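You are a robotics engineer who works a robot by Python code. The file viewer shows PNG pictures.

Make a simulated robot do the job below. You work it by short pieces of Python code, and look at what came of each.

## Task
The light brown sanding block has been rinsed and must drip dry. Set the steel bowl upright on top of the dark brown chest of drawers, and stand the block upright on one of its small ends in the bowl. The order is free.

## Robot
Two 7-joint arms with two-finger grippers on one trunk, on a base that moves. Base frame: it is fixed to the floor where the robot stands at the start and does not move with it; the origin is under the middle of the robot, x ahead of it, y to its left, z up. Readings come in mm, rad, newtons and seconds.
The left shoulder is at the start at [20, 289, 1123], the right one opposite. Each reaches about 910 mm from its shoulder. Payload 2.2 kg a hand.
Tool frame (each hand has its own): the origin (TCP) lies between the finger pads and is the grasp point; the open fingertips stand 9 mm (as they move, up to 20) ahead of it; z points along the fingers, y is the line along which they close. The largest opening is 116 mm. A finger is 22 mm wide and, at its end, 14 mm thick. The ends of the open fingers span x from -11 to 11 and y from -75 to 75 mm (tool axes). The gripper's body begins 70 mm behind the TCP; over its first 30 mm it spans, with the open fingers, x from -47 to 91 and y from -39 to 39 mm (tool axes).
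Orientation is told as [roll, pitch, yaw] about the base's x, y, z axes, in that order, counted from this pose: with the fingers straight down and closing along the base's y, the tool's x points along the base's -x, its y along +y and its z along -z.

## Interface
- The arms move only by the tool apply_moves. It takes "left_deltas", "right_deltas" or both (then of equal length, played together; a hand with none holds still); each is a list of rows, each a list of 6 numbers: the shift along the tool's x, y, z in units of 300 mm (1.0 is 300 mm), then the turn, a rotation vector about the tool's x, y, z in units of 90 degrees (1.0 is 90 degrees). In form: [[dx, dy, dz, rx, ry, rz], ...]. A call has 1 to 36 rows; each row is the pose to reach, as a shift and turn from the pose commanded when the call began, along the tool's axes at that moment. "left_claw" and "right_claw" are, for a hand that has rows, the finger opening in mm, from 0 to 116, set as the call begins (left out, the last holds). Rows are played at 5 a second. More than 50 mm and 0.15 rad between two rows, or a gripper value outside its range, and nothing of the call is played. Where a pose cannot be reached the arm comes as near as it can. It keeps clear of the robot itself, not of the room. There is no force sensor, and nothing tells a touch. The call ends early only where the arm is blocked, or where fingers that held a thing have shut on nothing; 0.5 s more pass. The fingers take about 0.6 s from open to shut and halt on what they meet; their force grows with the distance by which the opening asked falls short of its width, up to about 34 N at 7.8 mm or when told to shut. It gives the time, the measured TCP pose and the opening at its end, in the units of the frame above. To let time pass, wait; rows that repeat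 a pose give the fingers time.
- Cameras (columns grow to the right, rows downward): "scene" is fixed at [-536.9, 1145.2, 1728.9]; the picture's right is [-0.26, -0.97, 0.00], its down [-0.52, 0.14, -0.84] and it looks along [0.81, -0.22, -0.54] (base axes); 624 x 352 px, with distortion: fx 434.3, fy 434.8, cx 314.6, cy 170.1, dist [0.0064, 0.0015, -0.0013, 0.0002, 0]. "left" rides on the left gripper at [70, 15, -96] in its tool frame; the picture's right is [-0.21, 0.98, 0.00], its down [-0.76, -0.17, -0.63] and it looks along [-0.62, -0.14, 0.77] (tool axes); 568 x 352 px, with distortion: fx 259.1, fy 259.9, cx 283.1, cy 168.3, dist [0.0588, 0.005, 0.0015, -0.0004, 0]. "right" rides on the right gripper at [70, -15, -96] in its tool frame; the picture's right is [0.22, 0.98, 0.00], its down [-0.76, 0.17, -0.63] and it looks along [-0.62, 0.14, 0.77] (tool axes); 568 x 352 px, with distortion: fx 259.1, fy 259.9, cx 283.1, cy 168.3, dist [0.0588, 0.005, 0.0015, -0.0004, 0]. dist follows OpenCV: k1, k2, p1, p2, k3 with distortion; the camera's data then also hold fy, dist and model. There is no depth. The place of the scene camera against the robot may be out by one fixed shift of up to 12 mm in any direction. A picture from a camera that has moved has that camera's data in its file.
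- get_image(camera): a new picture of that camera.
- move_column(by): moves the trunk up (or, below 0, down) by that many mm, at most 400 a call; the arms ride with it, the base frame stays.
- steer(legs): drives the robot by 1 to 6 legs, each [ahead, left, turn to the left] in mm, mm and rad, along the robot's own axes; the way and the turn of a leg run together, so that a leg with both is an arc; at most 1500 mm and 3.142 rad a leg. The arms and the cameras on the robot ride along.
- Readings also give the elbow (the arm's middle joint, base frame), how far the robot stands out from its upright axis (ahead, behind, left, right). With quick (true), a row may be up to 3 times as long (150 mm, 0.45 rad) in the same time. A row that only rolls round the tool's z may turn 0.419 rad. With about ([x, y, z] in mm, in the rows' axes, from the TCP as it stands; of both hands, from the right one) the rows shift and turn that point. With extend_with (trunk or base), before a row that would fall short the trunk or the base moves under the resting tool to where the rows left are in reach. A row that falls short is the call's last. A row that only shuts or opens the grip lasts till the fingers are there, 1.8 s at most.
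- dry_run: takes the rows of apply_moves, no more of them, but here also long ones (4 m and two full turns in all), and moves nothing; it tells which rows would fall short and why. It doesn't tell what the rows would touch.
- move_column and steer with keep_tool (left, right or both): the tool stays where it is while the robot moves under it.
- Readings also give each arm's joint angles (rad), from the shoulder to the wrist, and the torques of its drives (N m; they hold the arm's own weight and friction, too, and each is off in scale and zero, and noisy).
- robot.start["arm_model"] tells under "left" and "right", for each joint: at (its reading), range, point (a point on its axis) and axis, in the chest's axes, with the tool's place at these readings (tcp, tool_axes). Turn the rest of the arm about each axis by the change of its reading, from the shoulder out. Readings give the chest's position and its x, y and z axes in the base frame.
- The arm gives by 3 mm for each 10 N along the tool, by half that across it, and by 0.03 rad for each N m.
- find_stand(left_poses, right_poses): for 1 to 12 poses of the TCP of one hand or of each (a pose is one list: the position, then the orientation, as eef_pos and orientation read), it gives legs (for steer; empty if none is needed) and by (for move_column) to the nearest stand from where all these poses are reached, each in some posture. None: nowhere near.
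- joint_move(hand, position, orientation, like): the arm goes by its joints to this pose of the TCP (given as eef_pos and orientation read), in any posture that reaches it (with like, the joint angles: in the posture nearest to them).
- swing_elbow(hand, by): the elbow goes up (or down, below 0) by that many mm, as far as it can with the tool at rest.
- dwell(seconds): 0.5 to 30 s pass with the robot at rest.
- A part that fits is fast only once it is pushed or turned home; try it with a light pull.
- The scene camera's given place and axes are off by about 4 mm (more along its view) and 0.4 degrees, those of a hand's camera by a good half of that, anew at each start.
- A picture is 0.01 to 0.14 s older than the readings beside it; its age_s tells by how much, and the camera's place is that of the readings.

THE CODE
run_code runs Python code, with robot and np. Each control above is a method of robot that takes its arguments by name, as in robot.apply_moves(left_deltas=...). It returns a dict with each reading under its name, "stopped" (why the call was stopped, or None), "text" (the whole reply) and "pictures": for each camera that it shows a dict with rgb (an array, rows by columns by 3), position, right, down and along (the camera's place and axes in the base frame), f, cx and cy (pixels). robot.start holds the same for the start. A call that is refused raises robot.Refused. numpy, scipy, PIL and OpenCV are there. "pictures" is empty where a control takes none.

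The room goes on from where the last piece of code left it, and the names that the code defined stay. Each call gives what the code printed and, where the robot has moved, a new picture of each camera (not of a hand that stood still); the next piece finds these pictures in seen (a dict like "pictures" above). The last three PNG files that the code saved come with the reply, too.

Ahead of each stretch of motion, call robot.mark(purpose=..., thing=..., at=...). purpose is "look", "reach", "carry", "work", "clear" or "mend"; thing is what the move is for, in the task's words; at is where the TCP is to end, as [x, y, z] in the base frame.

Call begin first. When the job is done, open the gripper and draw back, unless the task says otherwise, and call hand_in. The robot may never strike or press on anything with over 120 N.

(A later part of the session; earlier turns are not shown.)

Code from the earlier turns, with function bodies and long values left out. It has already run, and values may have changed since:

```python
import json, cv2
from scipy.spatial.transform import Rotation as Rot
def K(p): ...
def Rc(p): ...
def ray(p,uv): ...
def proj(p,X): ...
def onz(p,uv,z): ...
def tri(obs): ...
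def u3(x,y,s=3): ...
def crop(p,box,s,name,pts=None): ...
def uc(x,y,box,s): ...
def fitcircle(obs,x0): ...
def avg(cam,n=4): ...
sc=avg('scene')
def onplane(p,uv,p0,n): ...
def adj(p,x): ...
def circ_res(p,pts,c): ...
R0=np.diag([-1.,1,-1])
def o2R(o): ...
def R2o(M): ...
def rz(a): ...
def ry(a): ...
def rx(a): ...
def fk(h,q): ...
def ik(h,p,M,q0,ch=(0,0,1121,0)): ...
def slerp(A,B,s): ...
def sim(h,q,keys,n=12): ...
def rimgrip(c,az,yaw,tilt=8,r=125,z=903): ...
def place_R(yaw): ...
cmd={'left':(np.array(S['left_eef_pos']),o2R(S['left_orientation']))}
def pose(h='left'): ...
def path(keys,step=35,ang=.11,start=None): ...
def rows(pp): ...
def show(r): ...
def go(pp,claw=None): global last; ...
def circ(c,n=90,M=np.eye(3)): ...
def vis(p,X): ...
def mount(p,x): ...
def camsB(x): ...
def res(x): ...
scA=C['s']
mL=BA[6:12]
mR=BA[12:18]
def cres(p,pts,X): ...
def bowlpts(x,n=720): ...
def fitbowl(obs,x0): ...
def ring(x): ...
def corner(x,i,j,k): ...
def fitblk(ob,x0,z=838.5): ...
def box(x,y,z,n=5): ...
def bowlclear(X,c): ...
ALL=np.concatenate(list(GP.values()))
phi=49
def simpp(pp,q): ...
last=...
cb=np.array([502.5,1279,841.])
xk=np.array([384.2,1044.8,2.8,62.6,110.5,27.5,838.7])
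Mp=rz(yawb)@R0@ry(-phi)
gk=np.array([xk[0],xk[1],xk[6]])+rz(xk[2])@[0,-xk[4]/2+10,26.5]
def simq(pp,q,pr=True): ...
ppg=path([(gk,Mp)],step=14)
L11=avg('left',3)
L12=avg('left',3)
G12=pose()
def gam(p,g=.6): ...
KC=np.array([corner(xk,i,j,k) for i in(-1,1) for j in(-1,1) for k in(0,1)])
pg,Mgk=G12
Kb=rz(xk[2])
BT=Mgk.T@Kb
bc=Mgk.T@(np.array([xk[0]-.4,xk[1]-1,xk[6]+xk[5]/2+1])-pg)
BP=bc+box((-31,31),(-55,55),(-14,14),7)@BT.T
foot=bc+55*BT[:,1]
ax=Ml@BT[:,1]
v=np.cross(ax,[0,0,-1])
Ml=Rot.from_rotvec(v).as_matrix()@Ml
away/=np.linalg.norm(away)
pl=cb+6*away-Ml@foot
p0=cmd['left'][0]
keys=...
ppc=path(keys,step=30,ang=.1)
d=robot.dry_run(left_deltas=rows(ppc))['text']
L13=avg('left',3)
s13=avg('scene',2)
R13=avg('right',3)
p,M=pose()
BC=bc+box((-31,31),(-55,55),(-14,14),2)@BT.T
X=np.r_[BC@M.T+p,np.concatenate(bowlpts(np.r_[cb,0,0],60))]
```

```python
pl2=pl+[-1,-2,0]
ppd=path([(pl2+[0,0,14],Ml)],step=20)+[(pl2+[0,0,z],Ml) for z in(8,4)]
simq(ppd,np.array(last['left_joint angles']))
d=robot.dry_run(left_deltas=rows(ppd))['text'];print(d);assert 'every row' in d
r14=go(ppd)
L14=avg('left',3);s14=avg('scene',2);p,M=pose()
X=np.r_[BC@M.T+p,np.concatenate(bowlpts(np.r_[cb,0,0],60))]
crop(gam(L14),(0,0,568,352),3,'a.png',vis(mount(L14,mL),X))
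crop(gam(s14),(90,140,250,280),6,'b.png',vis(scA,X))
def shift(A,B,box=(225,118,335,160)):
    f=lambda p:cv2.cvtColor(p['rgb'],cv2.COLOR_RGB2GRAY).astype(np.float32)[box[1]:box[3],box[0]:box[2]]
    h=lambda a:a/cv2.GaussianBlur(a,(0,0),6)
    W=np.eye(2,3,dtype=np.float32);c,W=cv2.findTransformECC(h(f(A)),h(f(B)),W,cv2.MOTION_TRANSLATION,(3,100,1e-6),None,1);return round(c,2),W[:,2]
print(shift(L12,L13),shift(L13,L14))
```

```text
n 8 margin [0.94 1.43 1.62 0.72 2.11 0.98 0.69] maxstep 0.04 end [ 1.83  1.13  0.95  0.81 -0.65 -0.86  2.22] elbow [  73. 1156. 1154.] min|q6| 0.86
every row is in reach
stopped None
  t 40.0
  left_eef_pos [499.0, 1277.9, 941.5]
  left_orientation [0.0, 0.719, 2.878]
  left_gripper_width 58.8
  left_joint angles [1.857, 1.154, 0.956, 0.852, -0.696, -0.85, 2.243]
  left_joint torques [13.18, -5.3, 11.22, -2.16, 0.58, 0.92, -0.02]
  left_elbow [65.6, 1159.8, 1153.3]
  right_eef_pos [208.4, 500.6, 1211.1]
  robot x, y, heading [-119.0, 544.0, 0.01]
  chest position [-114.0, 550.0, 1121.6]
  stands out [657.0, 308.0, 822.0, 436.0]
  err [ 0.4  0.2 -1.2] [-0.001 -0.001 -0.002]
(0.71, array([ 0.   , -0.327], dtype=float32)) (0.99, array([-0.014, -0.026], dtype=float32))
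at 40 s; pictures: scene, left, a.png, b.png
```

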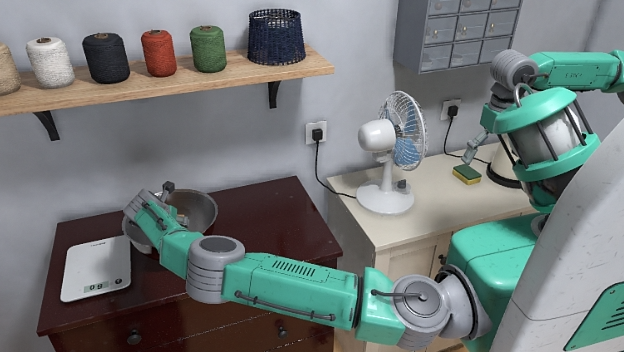

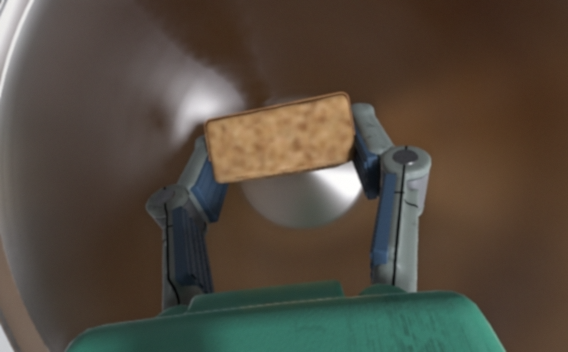

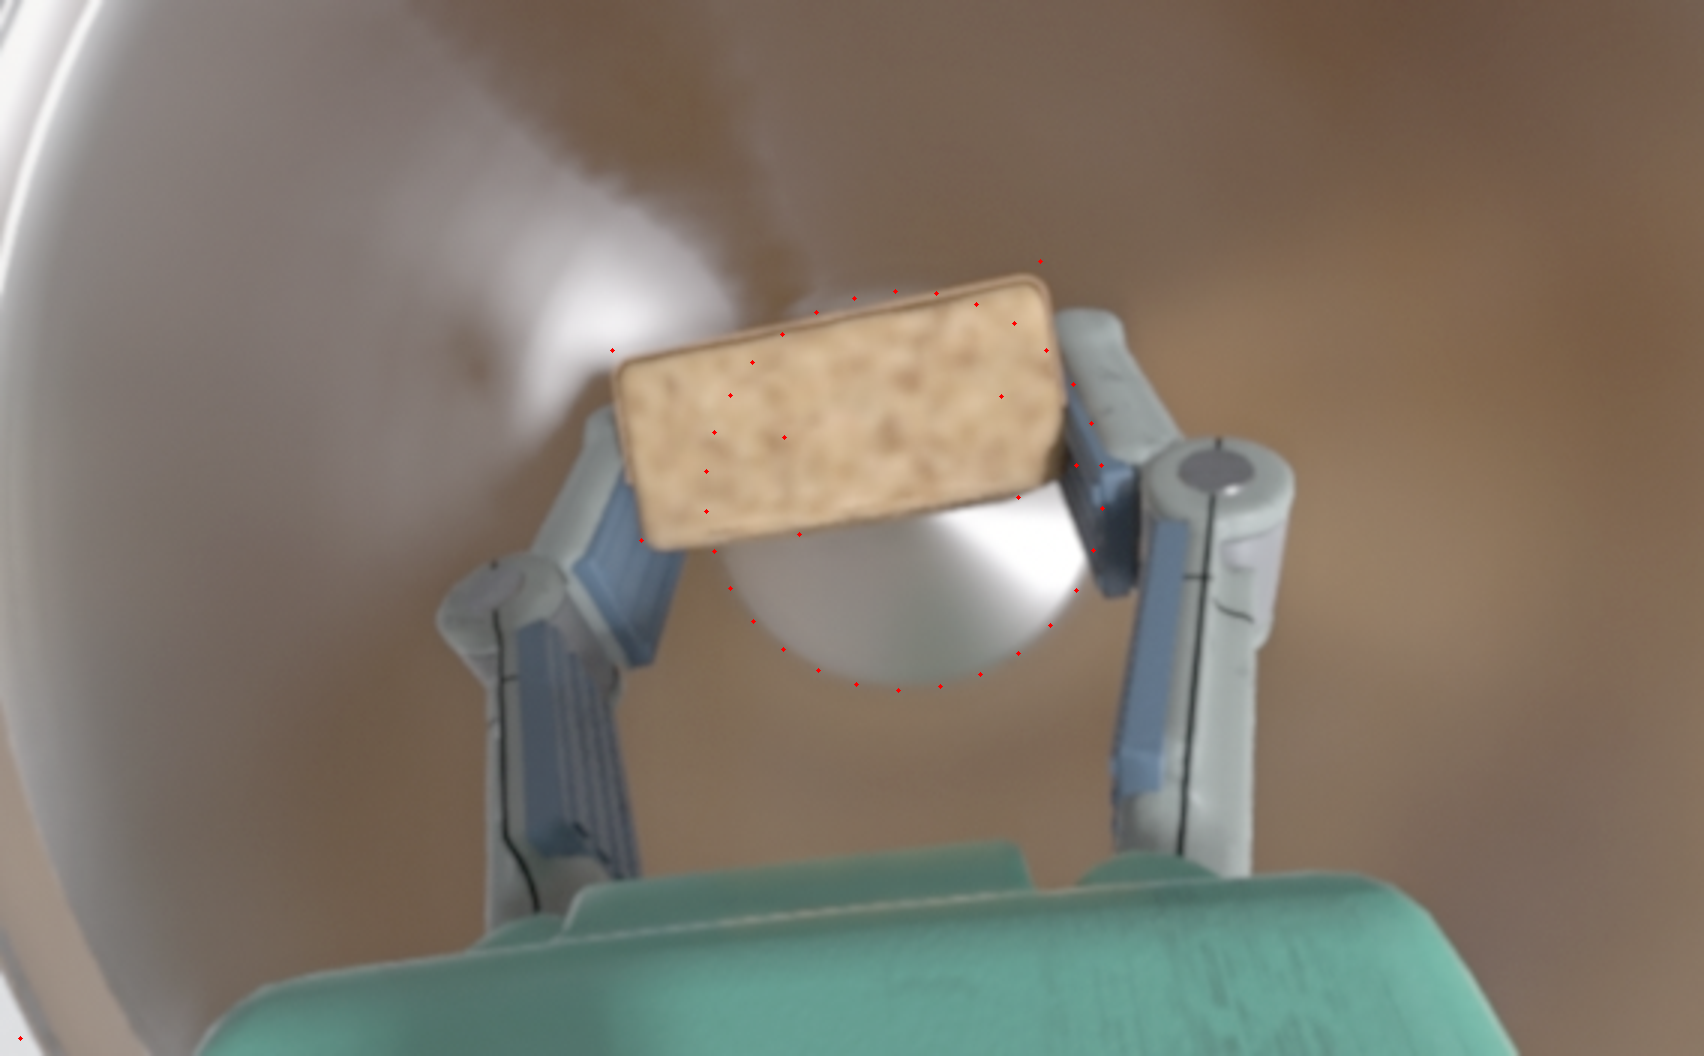

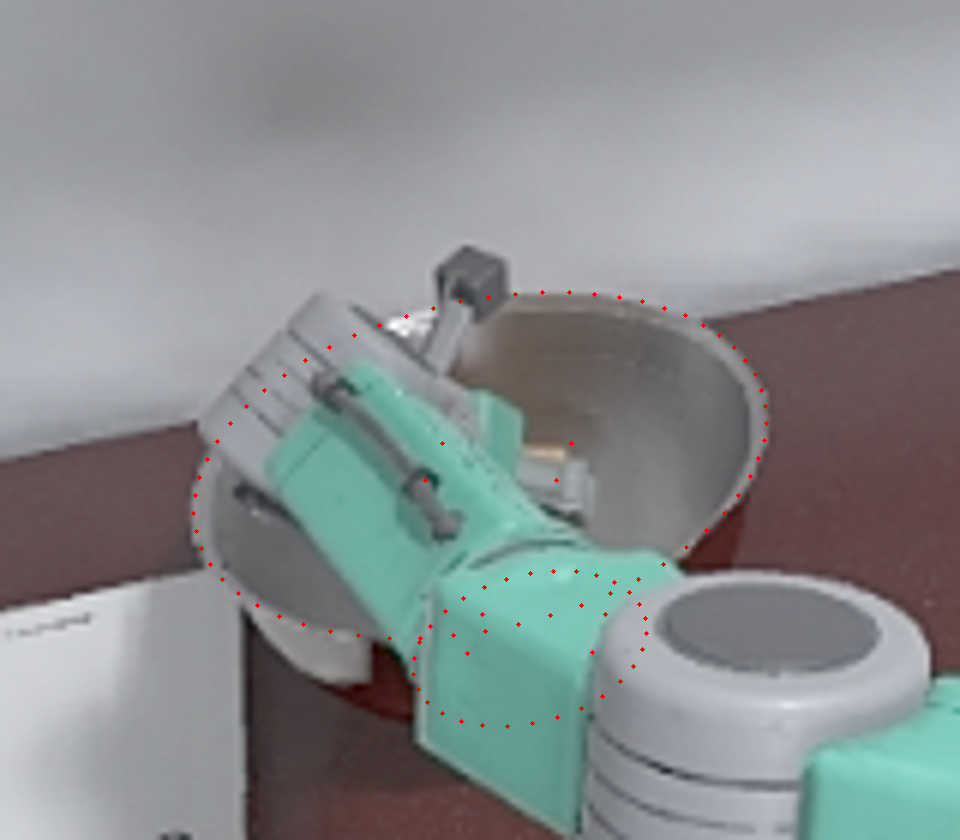

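```python
r15=go([(pl2+[0,0,z],Ml) for z in(1.5,-1)])
L15=avg('left',3);print(shift(L14,L15))
```

```text
stopped None
  t 40.6
  left_eef_pos [497.7, 1279.3, 941.4]
  left_orientation [-0.001, 0.725, 2.878]
  left_gripper_width 58.8
  left_joint angles [1.852, 1.154, 0.958, 0.846, -0.688, -0.85, 2.234]
  left_joint torques [9.46, -5.56, 7.95, -1.01, 0.01, 0.33, -0.11]
  left_elbow [67.7, 1156.3, 1152.5]
  right_eef_pos [209.2, 500.6, 1210.8]
  robot x, y, heading [-118.9, 544.0, 0.01]
  chest position [-114.8, 549.5, 1122.9]
  stands out [656.0, 308.0, 823.0, 437.0]
  err [-0.9  1.6  3.7] [-0.002 -0.007 -0.001]
(0.99, array([-0.032,  0.024], dtype=float32))
at 41 s; pictures: scene
```

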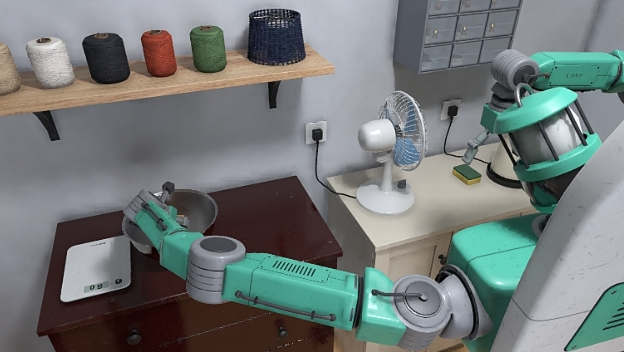

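```python
end=pl2-150*Ml[:,2]+[-25,-25,35]
robot.mark(purpose='clear',thing='light brown sanding block',at=[float(v) for v in end])
r16=go([(pl2+[0,0,2.5],Ml)],claw=88)
L16=avg('left',3);p,M=pose()
crop(gam(L16),(0,0,568,352),3,'a.png',vis(mount(L16,mL),X))
ppo=path([(pl2-65*Ml[:,2]+[0,0,12],Ml),(end,Ml)],step=25)
simq(ppo,np.array(last['left_joint angles']));print([round(bowlclear(ALL@M.T+p,cb)) for p,M in ppo])
```

```text
stopped None
  t 41.6
  left_eef_pos [498.4, 1278.2, 938.9]
  left_orientation [0.003, 0.715, 2.88]
  left_gripper_width 86.9
  left_joint angles [1.852, 1.147, 0.953, 0.841, -0.689, -0.855, 2.239]
  left_joint torques [13.13, -4.94, 10.8, -1.8, 0.53, 0.84, -0.02]
  left_elbow [67.0, 1159.6, 1154.7]
  right_eef_pos [208.6, 501.5, 1212.2]
  robot x, y, heading [-119.0, 544.0, 0.01]
  chest position [-113.5, 550.7, 1122.5]
  stands out [658.0, 308.0, 823.0, 436.0]
  err [-0.2  0.5 -2.3] [-0.002  0.003 -0.002]
 n 9 margin [0.54 1.06 1.58 0.8  1.62 0.78 0.4 ] maxstep 0.09 end [ 2.42  1.5   0.99  1.26 -1.24 -1.22  2.6 ] elbow [ -57. 1197. 1153.] min|q6| 0.87
[25, 28, 44, 49, 50, 61, 76, 90, 99]
at 42 s; pictures: scene, left, a.png
```

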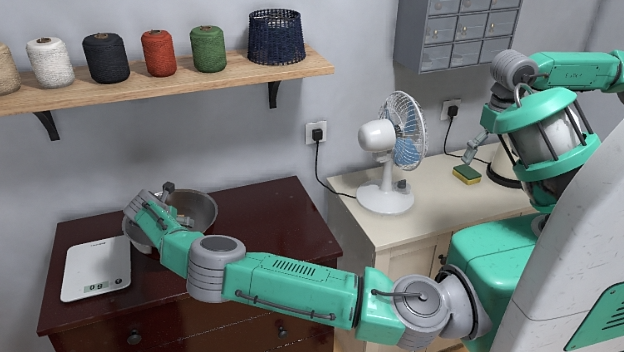

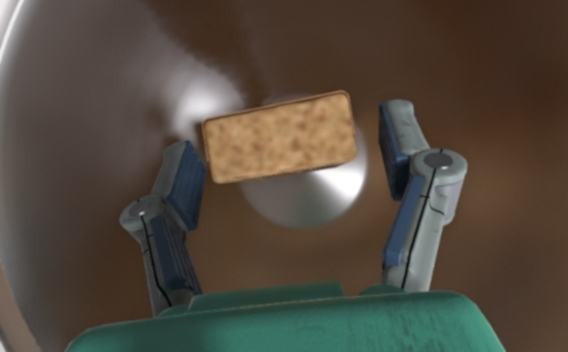

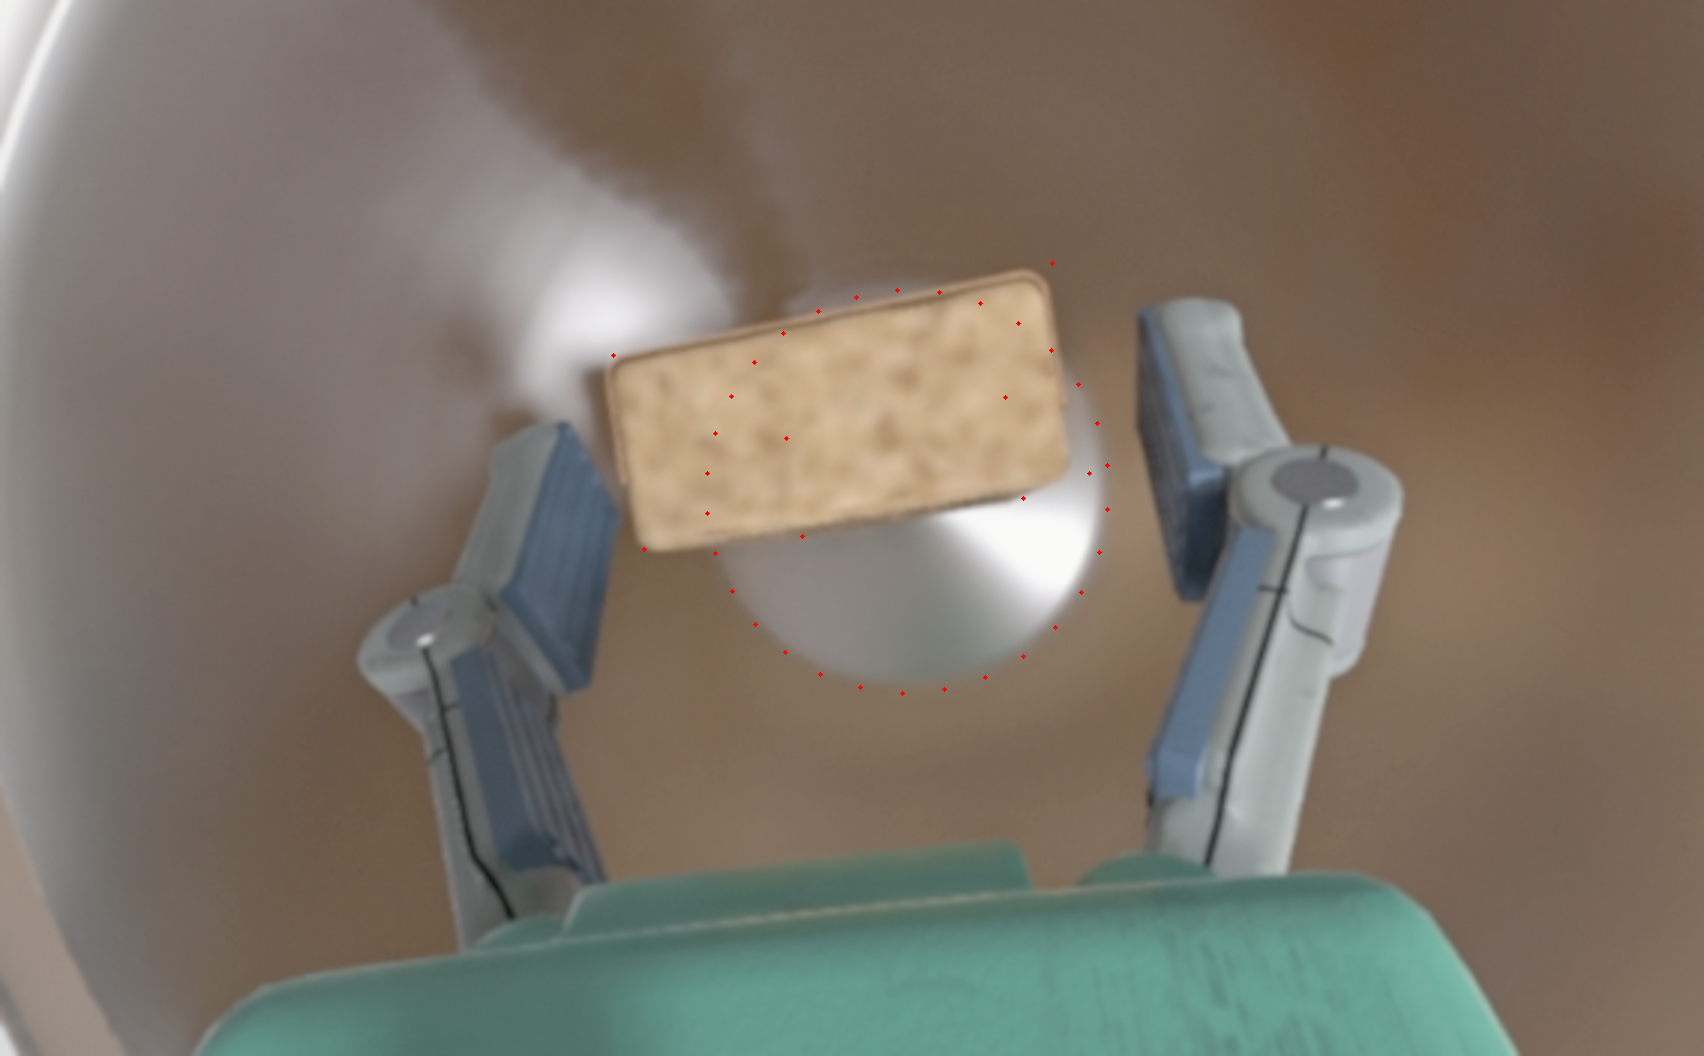

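```python
d=robot.dry_run(left_deltas=rows(ppo))['text'];print(d);assert 'every row' in d
r17=go(ppo)
L17=avg('left',3);s17=avg('scene',3)
crop(gam(L17),(0,0,568,352),3,'a.png',vis(mount(L17,mL),X))
crop(gam(s17,.8),(90,130,250,280),6,'b.png',vis(scA,X))
dd=np.abs(s17['rgb'].astype(int)-sc['rgb'].astype(int)).clip(0,80)*3
q_=dict(sc);q_['rgb']=dd.astype(np.uint8);crop(q_,(0,0,624,352),2,'c.png')
```

```text
every row is in reach
stopped None
  t 43.8
  left_eef_pos [377.3, 1278.4, 1084.9]
  left_orientation [0.001, 0.715, 2.88]
  left_gripper_width 86.9
  left_joint angles [2.449, 1.51, 0.988, 1.285, -1.258, -1.236, 2.613]
  left_joint torques [7.41, -13.76, 13.59, 0.46, 0.58, 0.97, -0.05]
  left_elbow [-62.7, 1198.1, 1150.0]
  right_eef_pos [208.6, 501.4, 1212.3]
  robot x, y, heading [-119.0, 544.0, 0.01]
  chest position [-114.1, 549.9, 1121.6]
  stands out [537.0, 308.0, 819.0, 436.0]
  err [-1.   0.2 -1.8] [-0.     0.003 -0.   ]
at 44 s; pictures: scene, left, a.png, b.png, c.png
```

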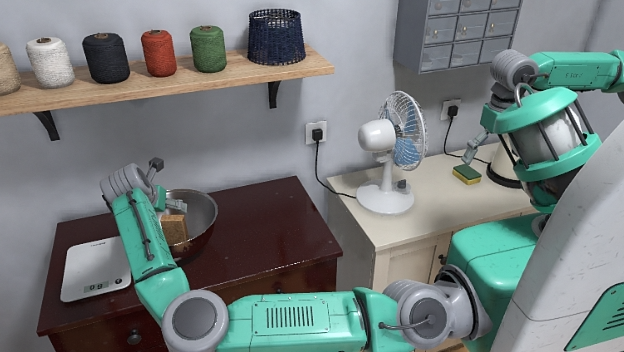

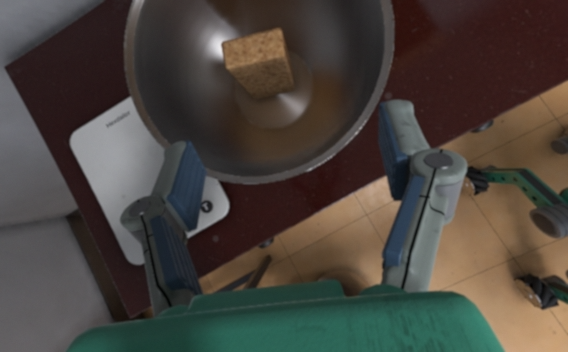

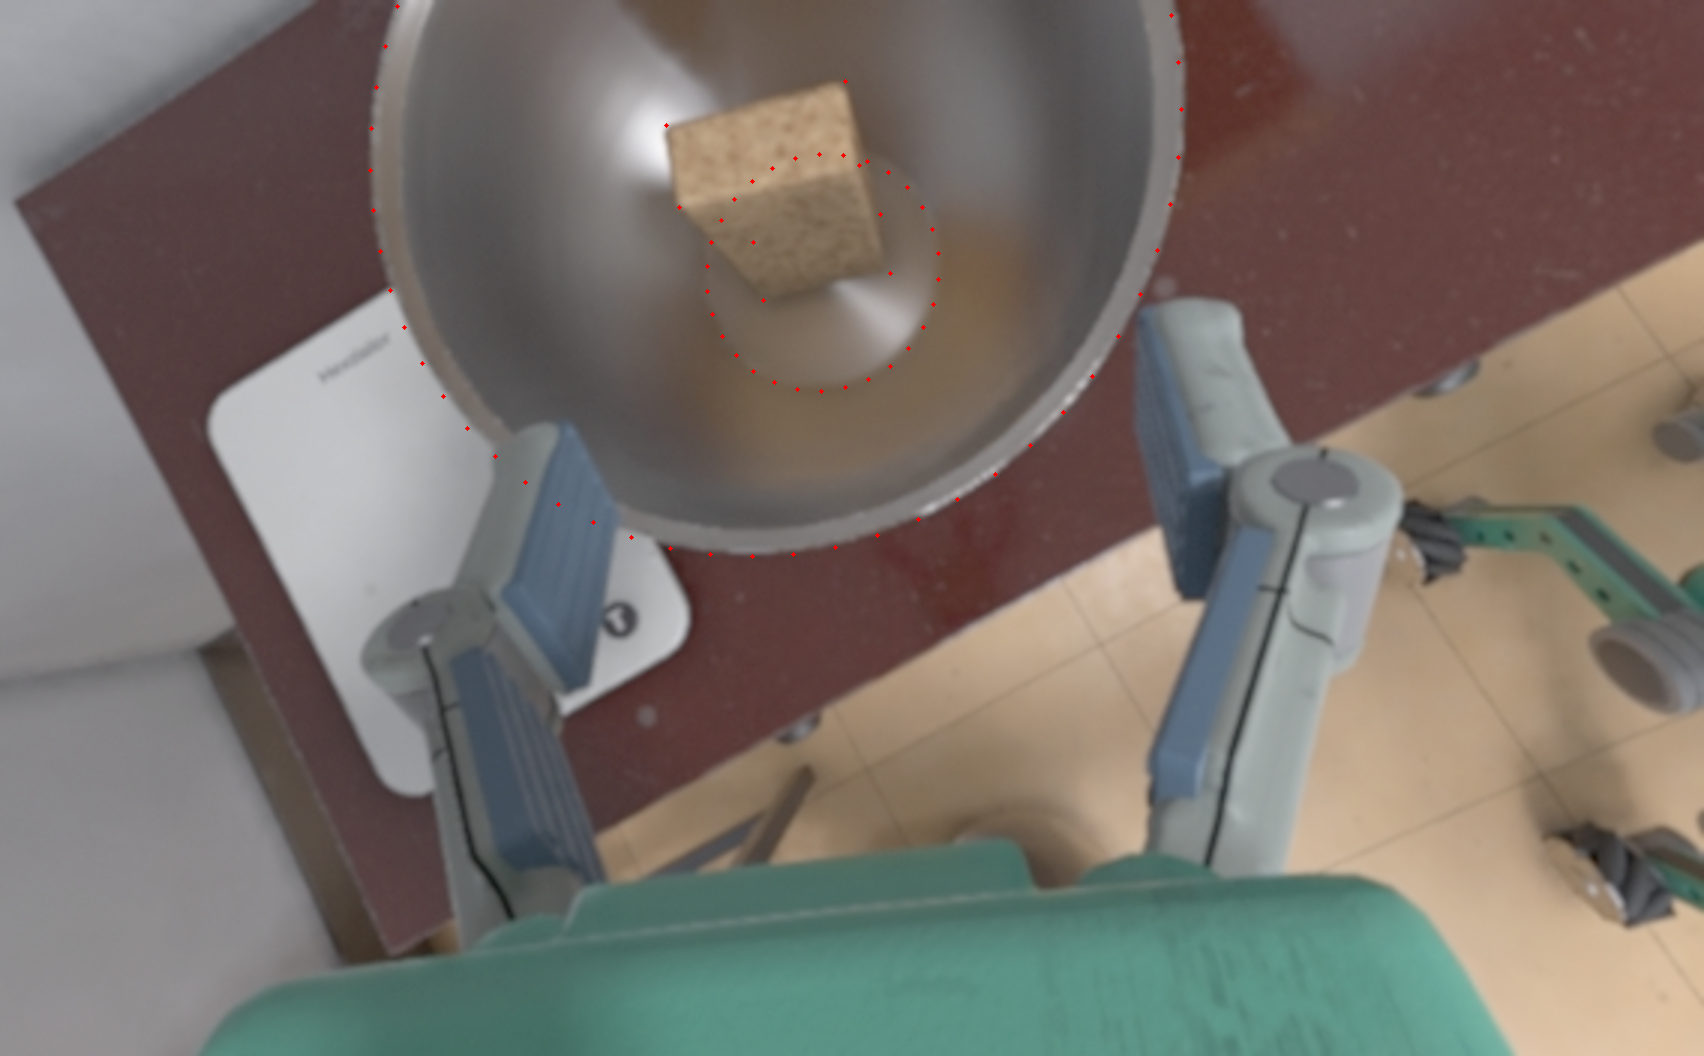

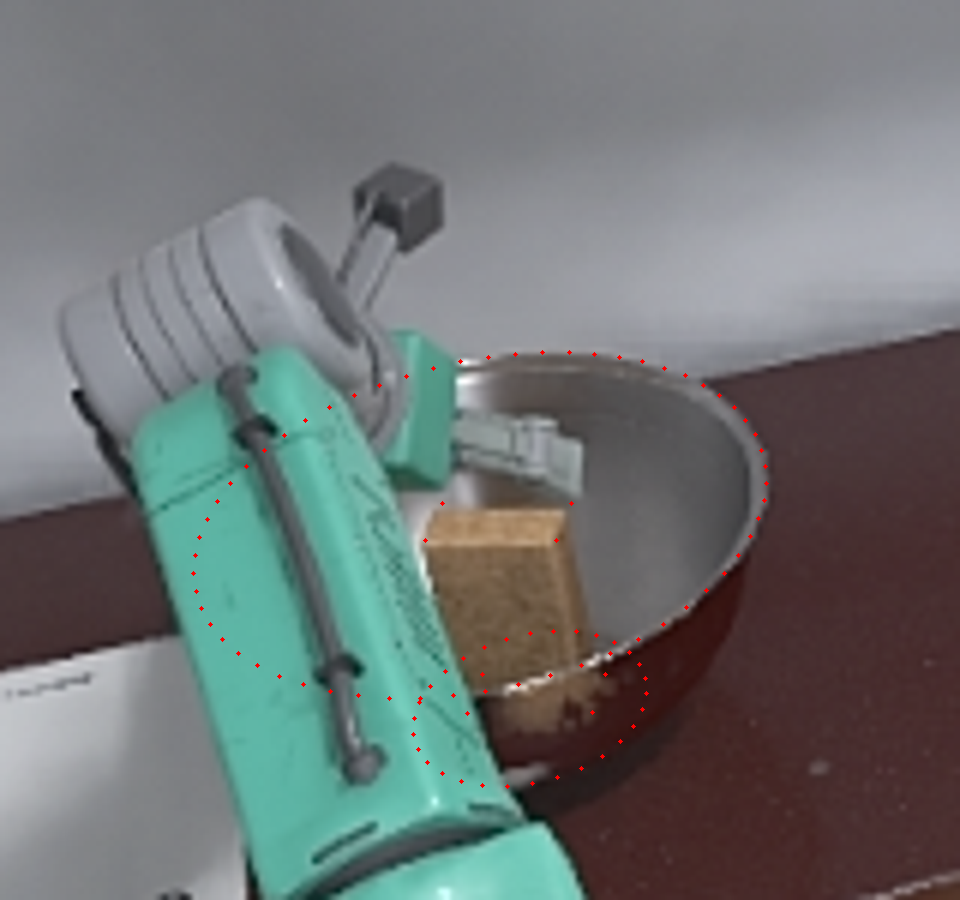

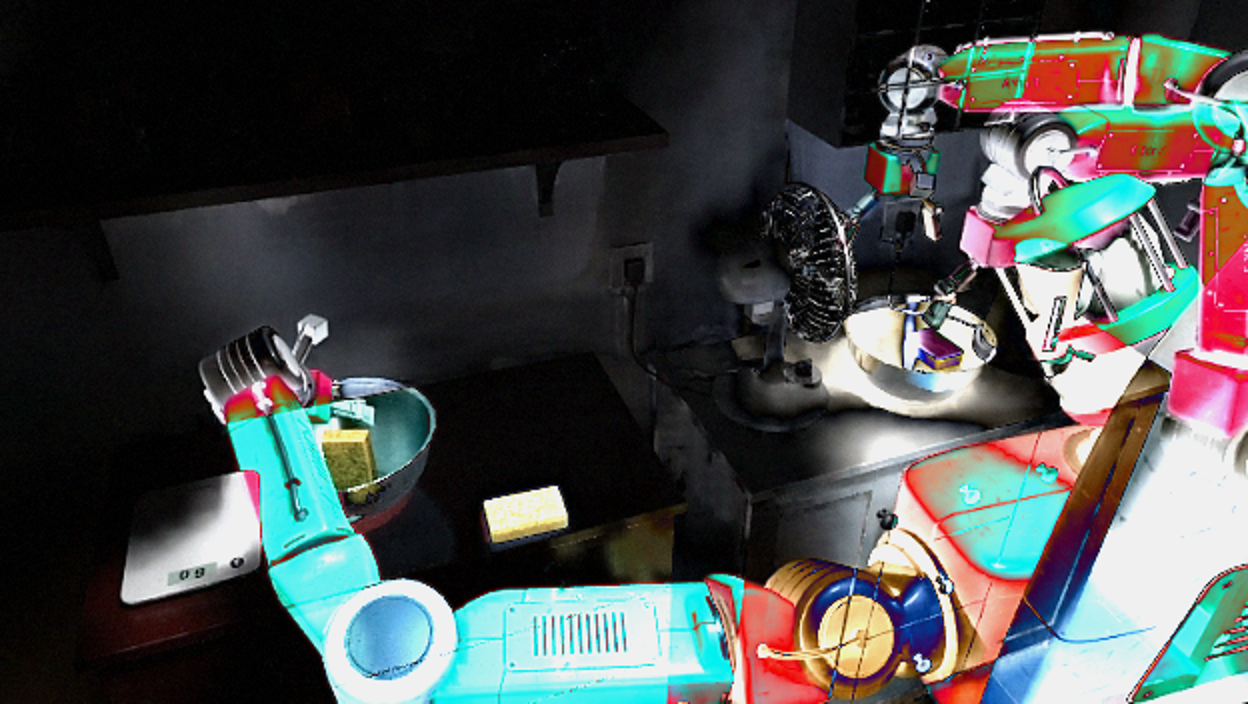

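Request:
hand_in()

```text
Handed in.
```

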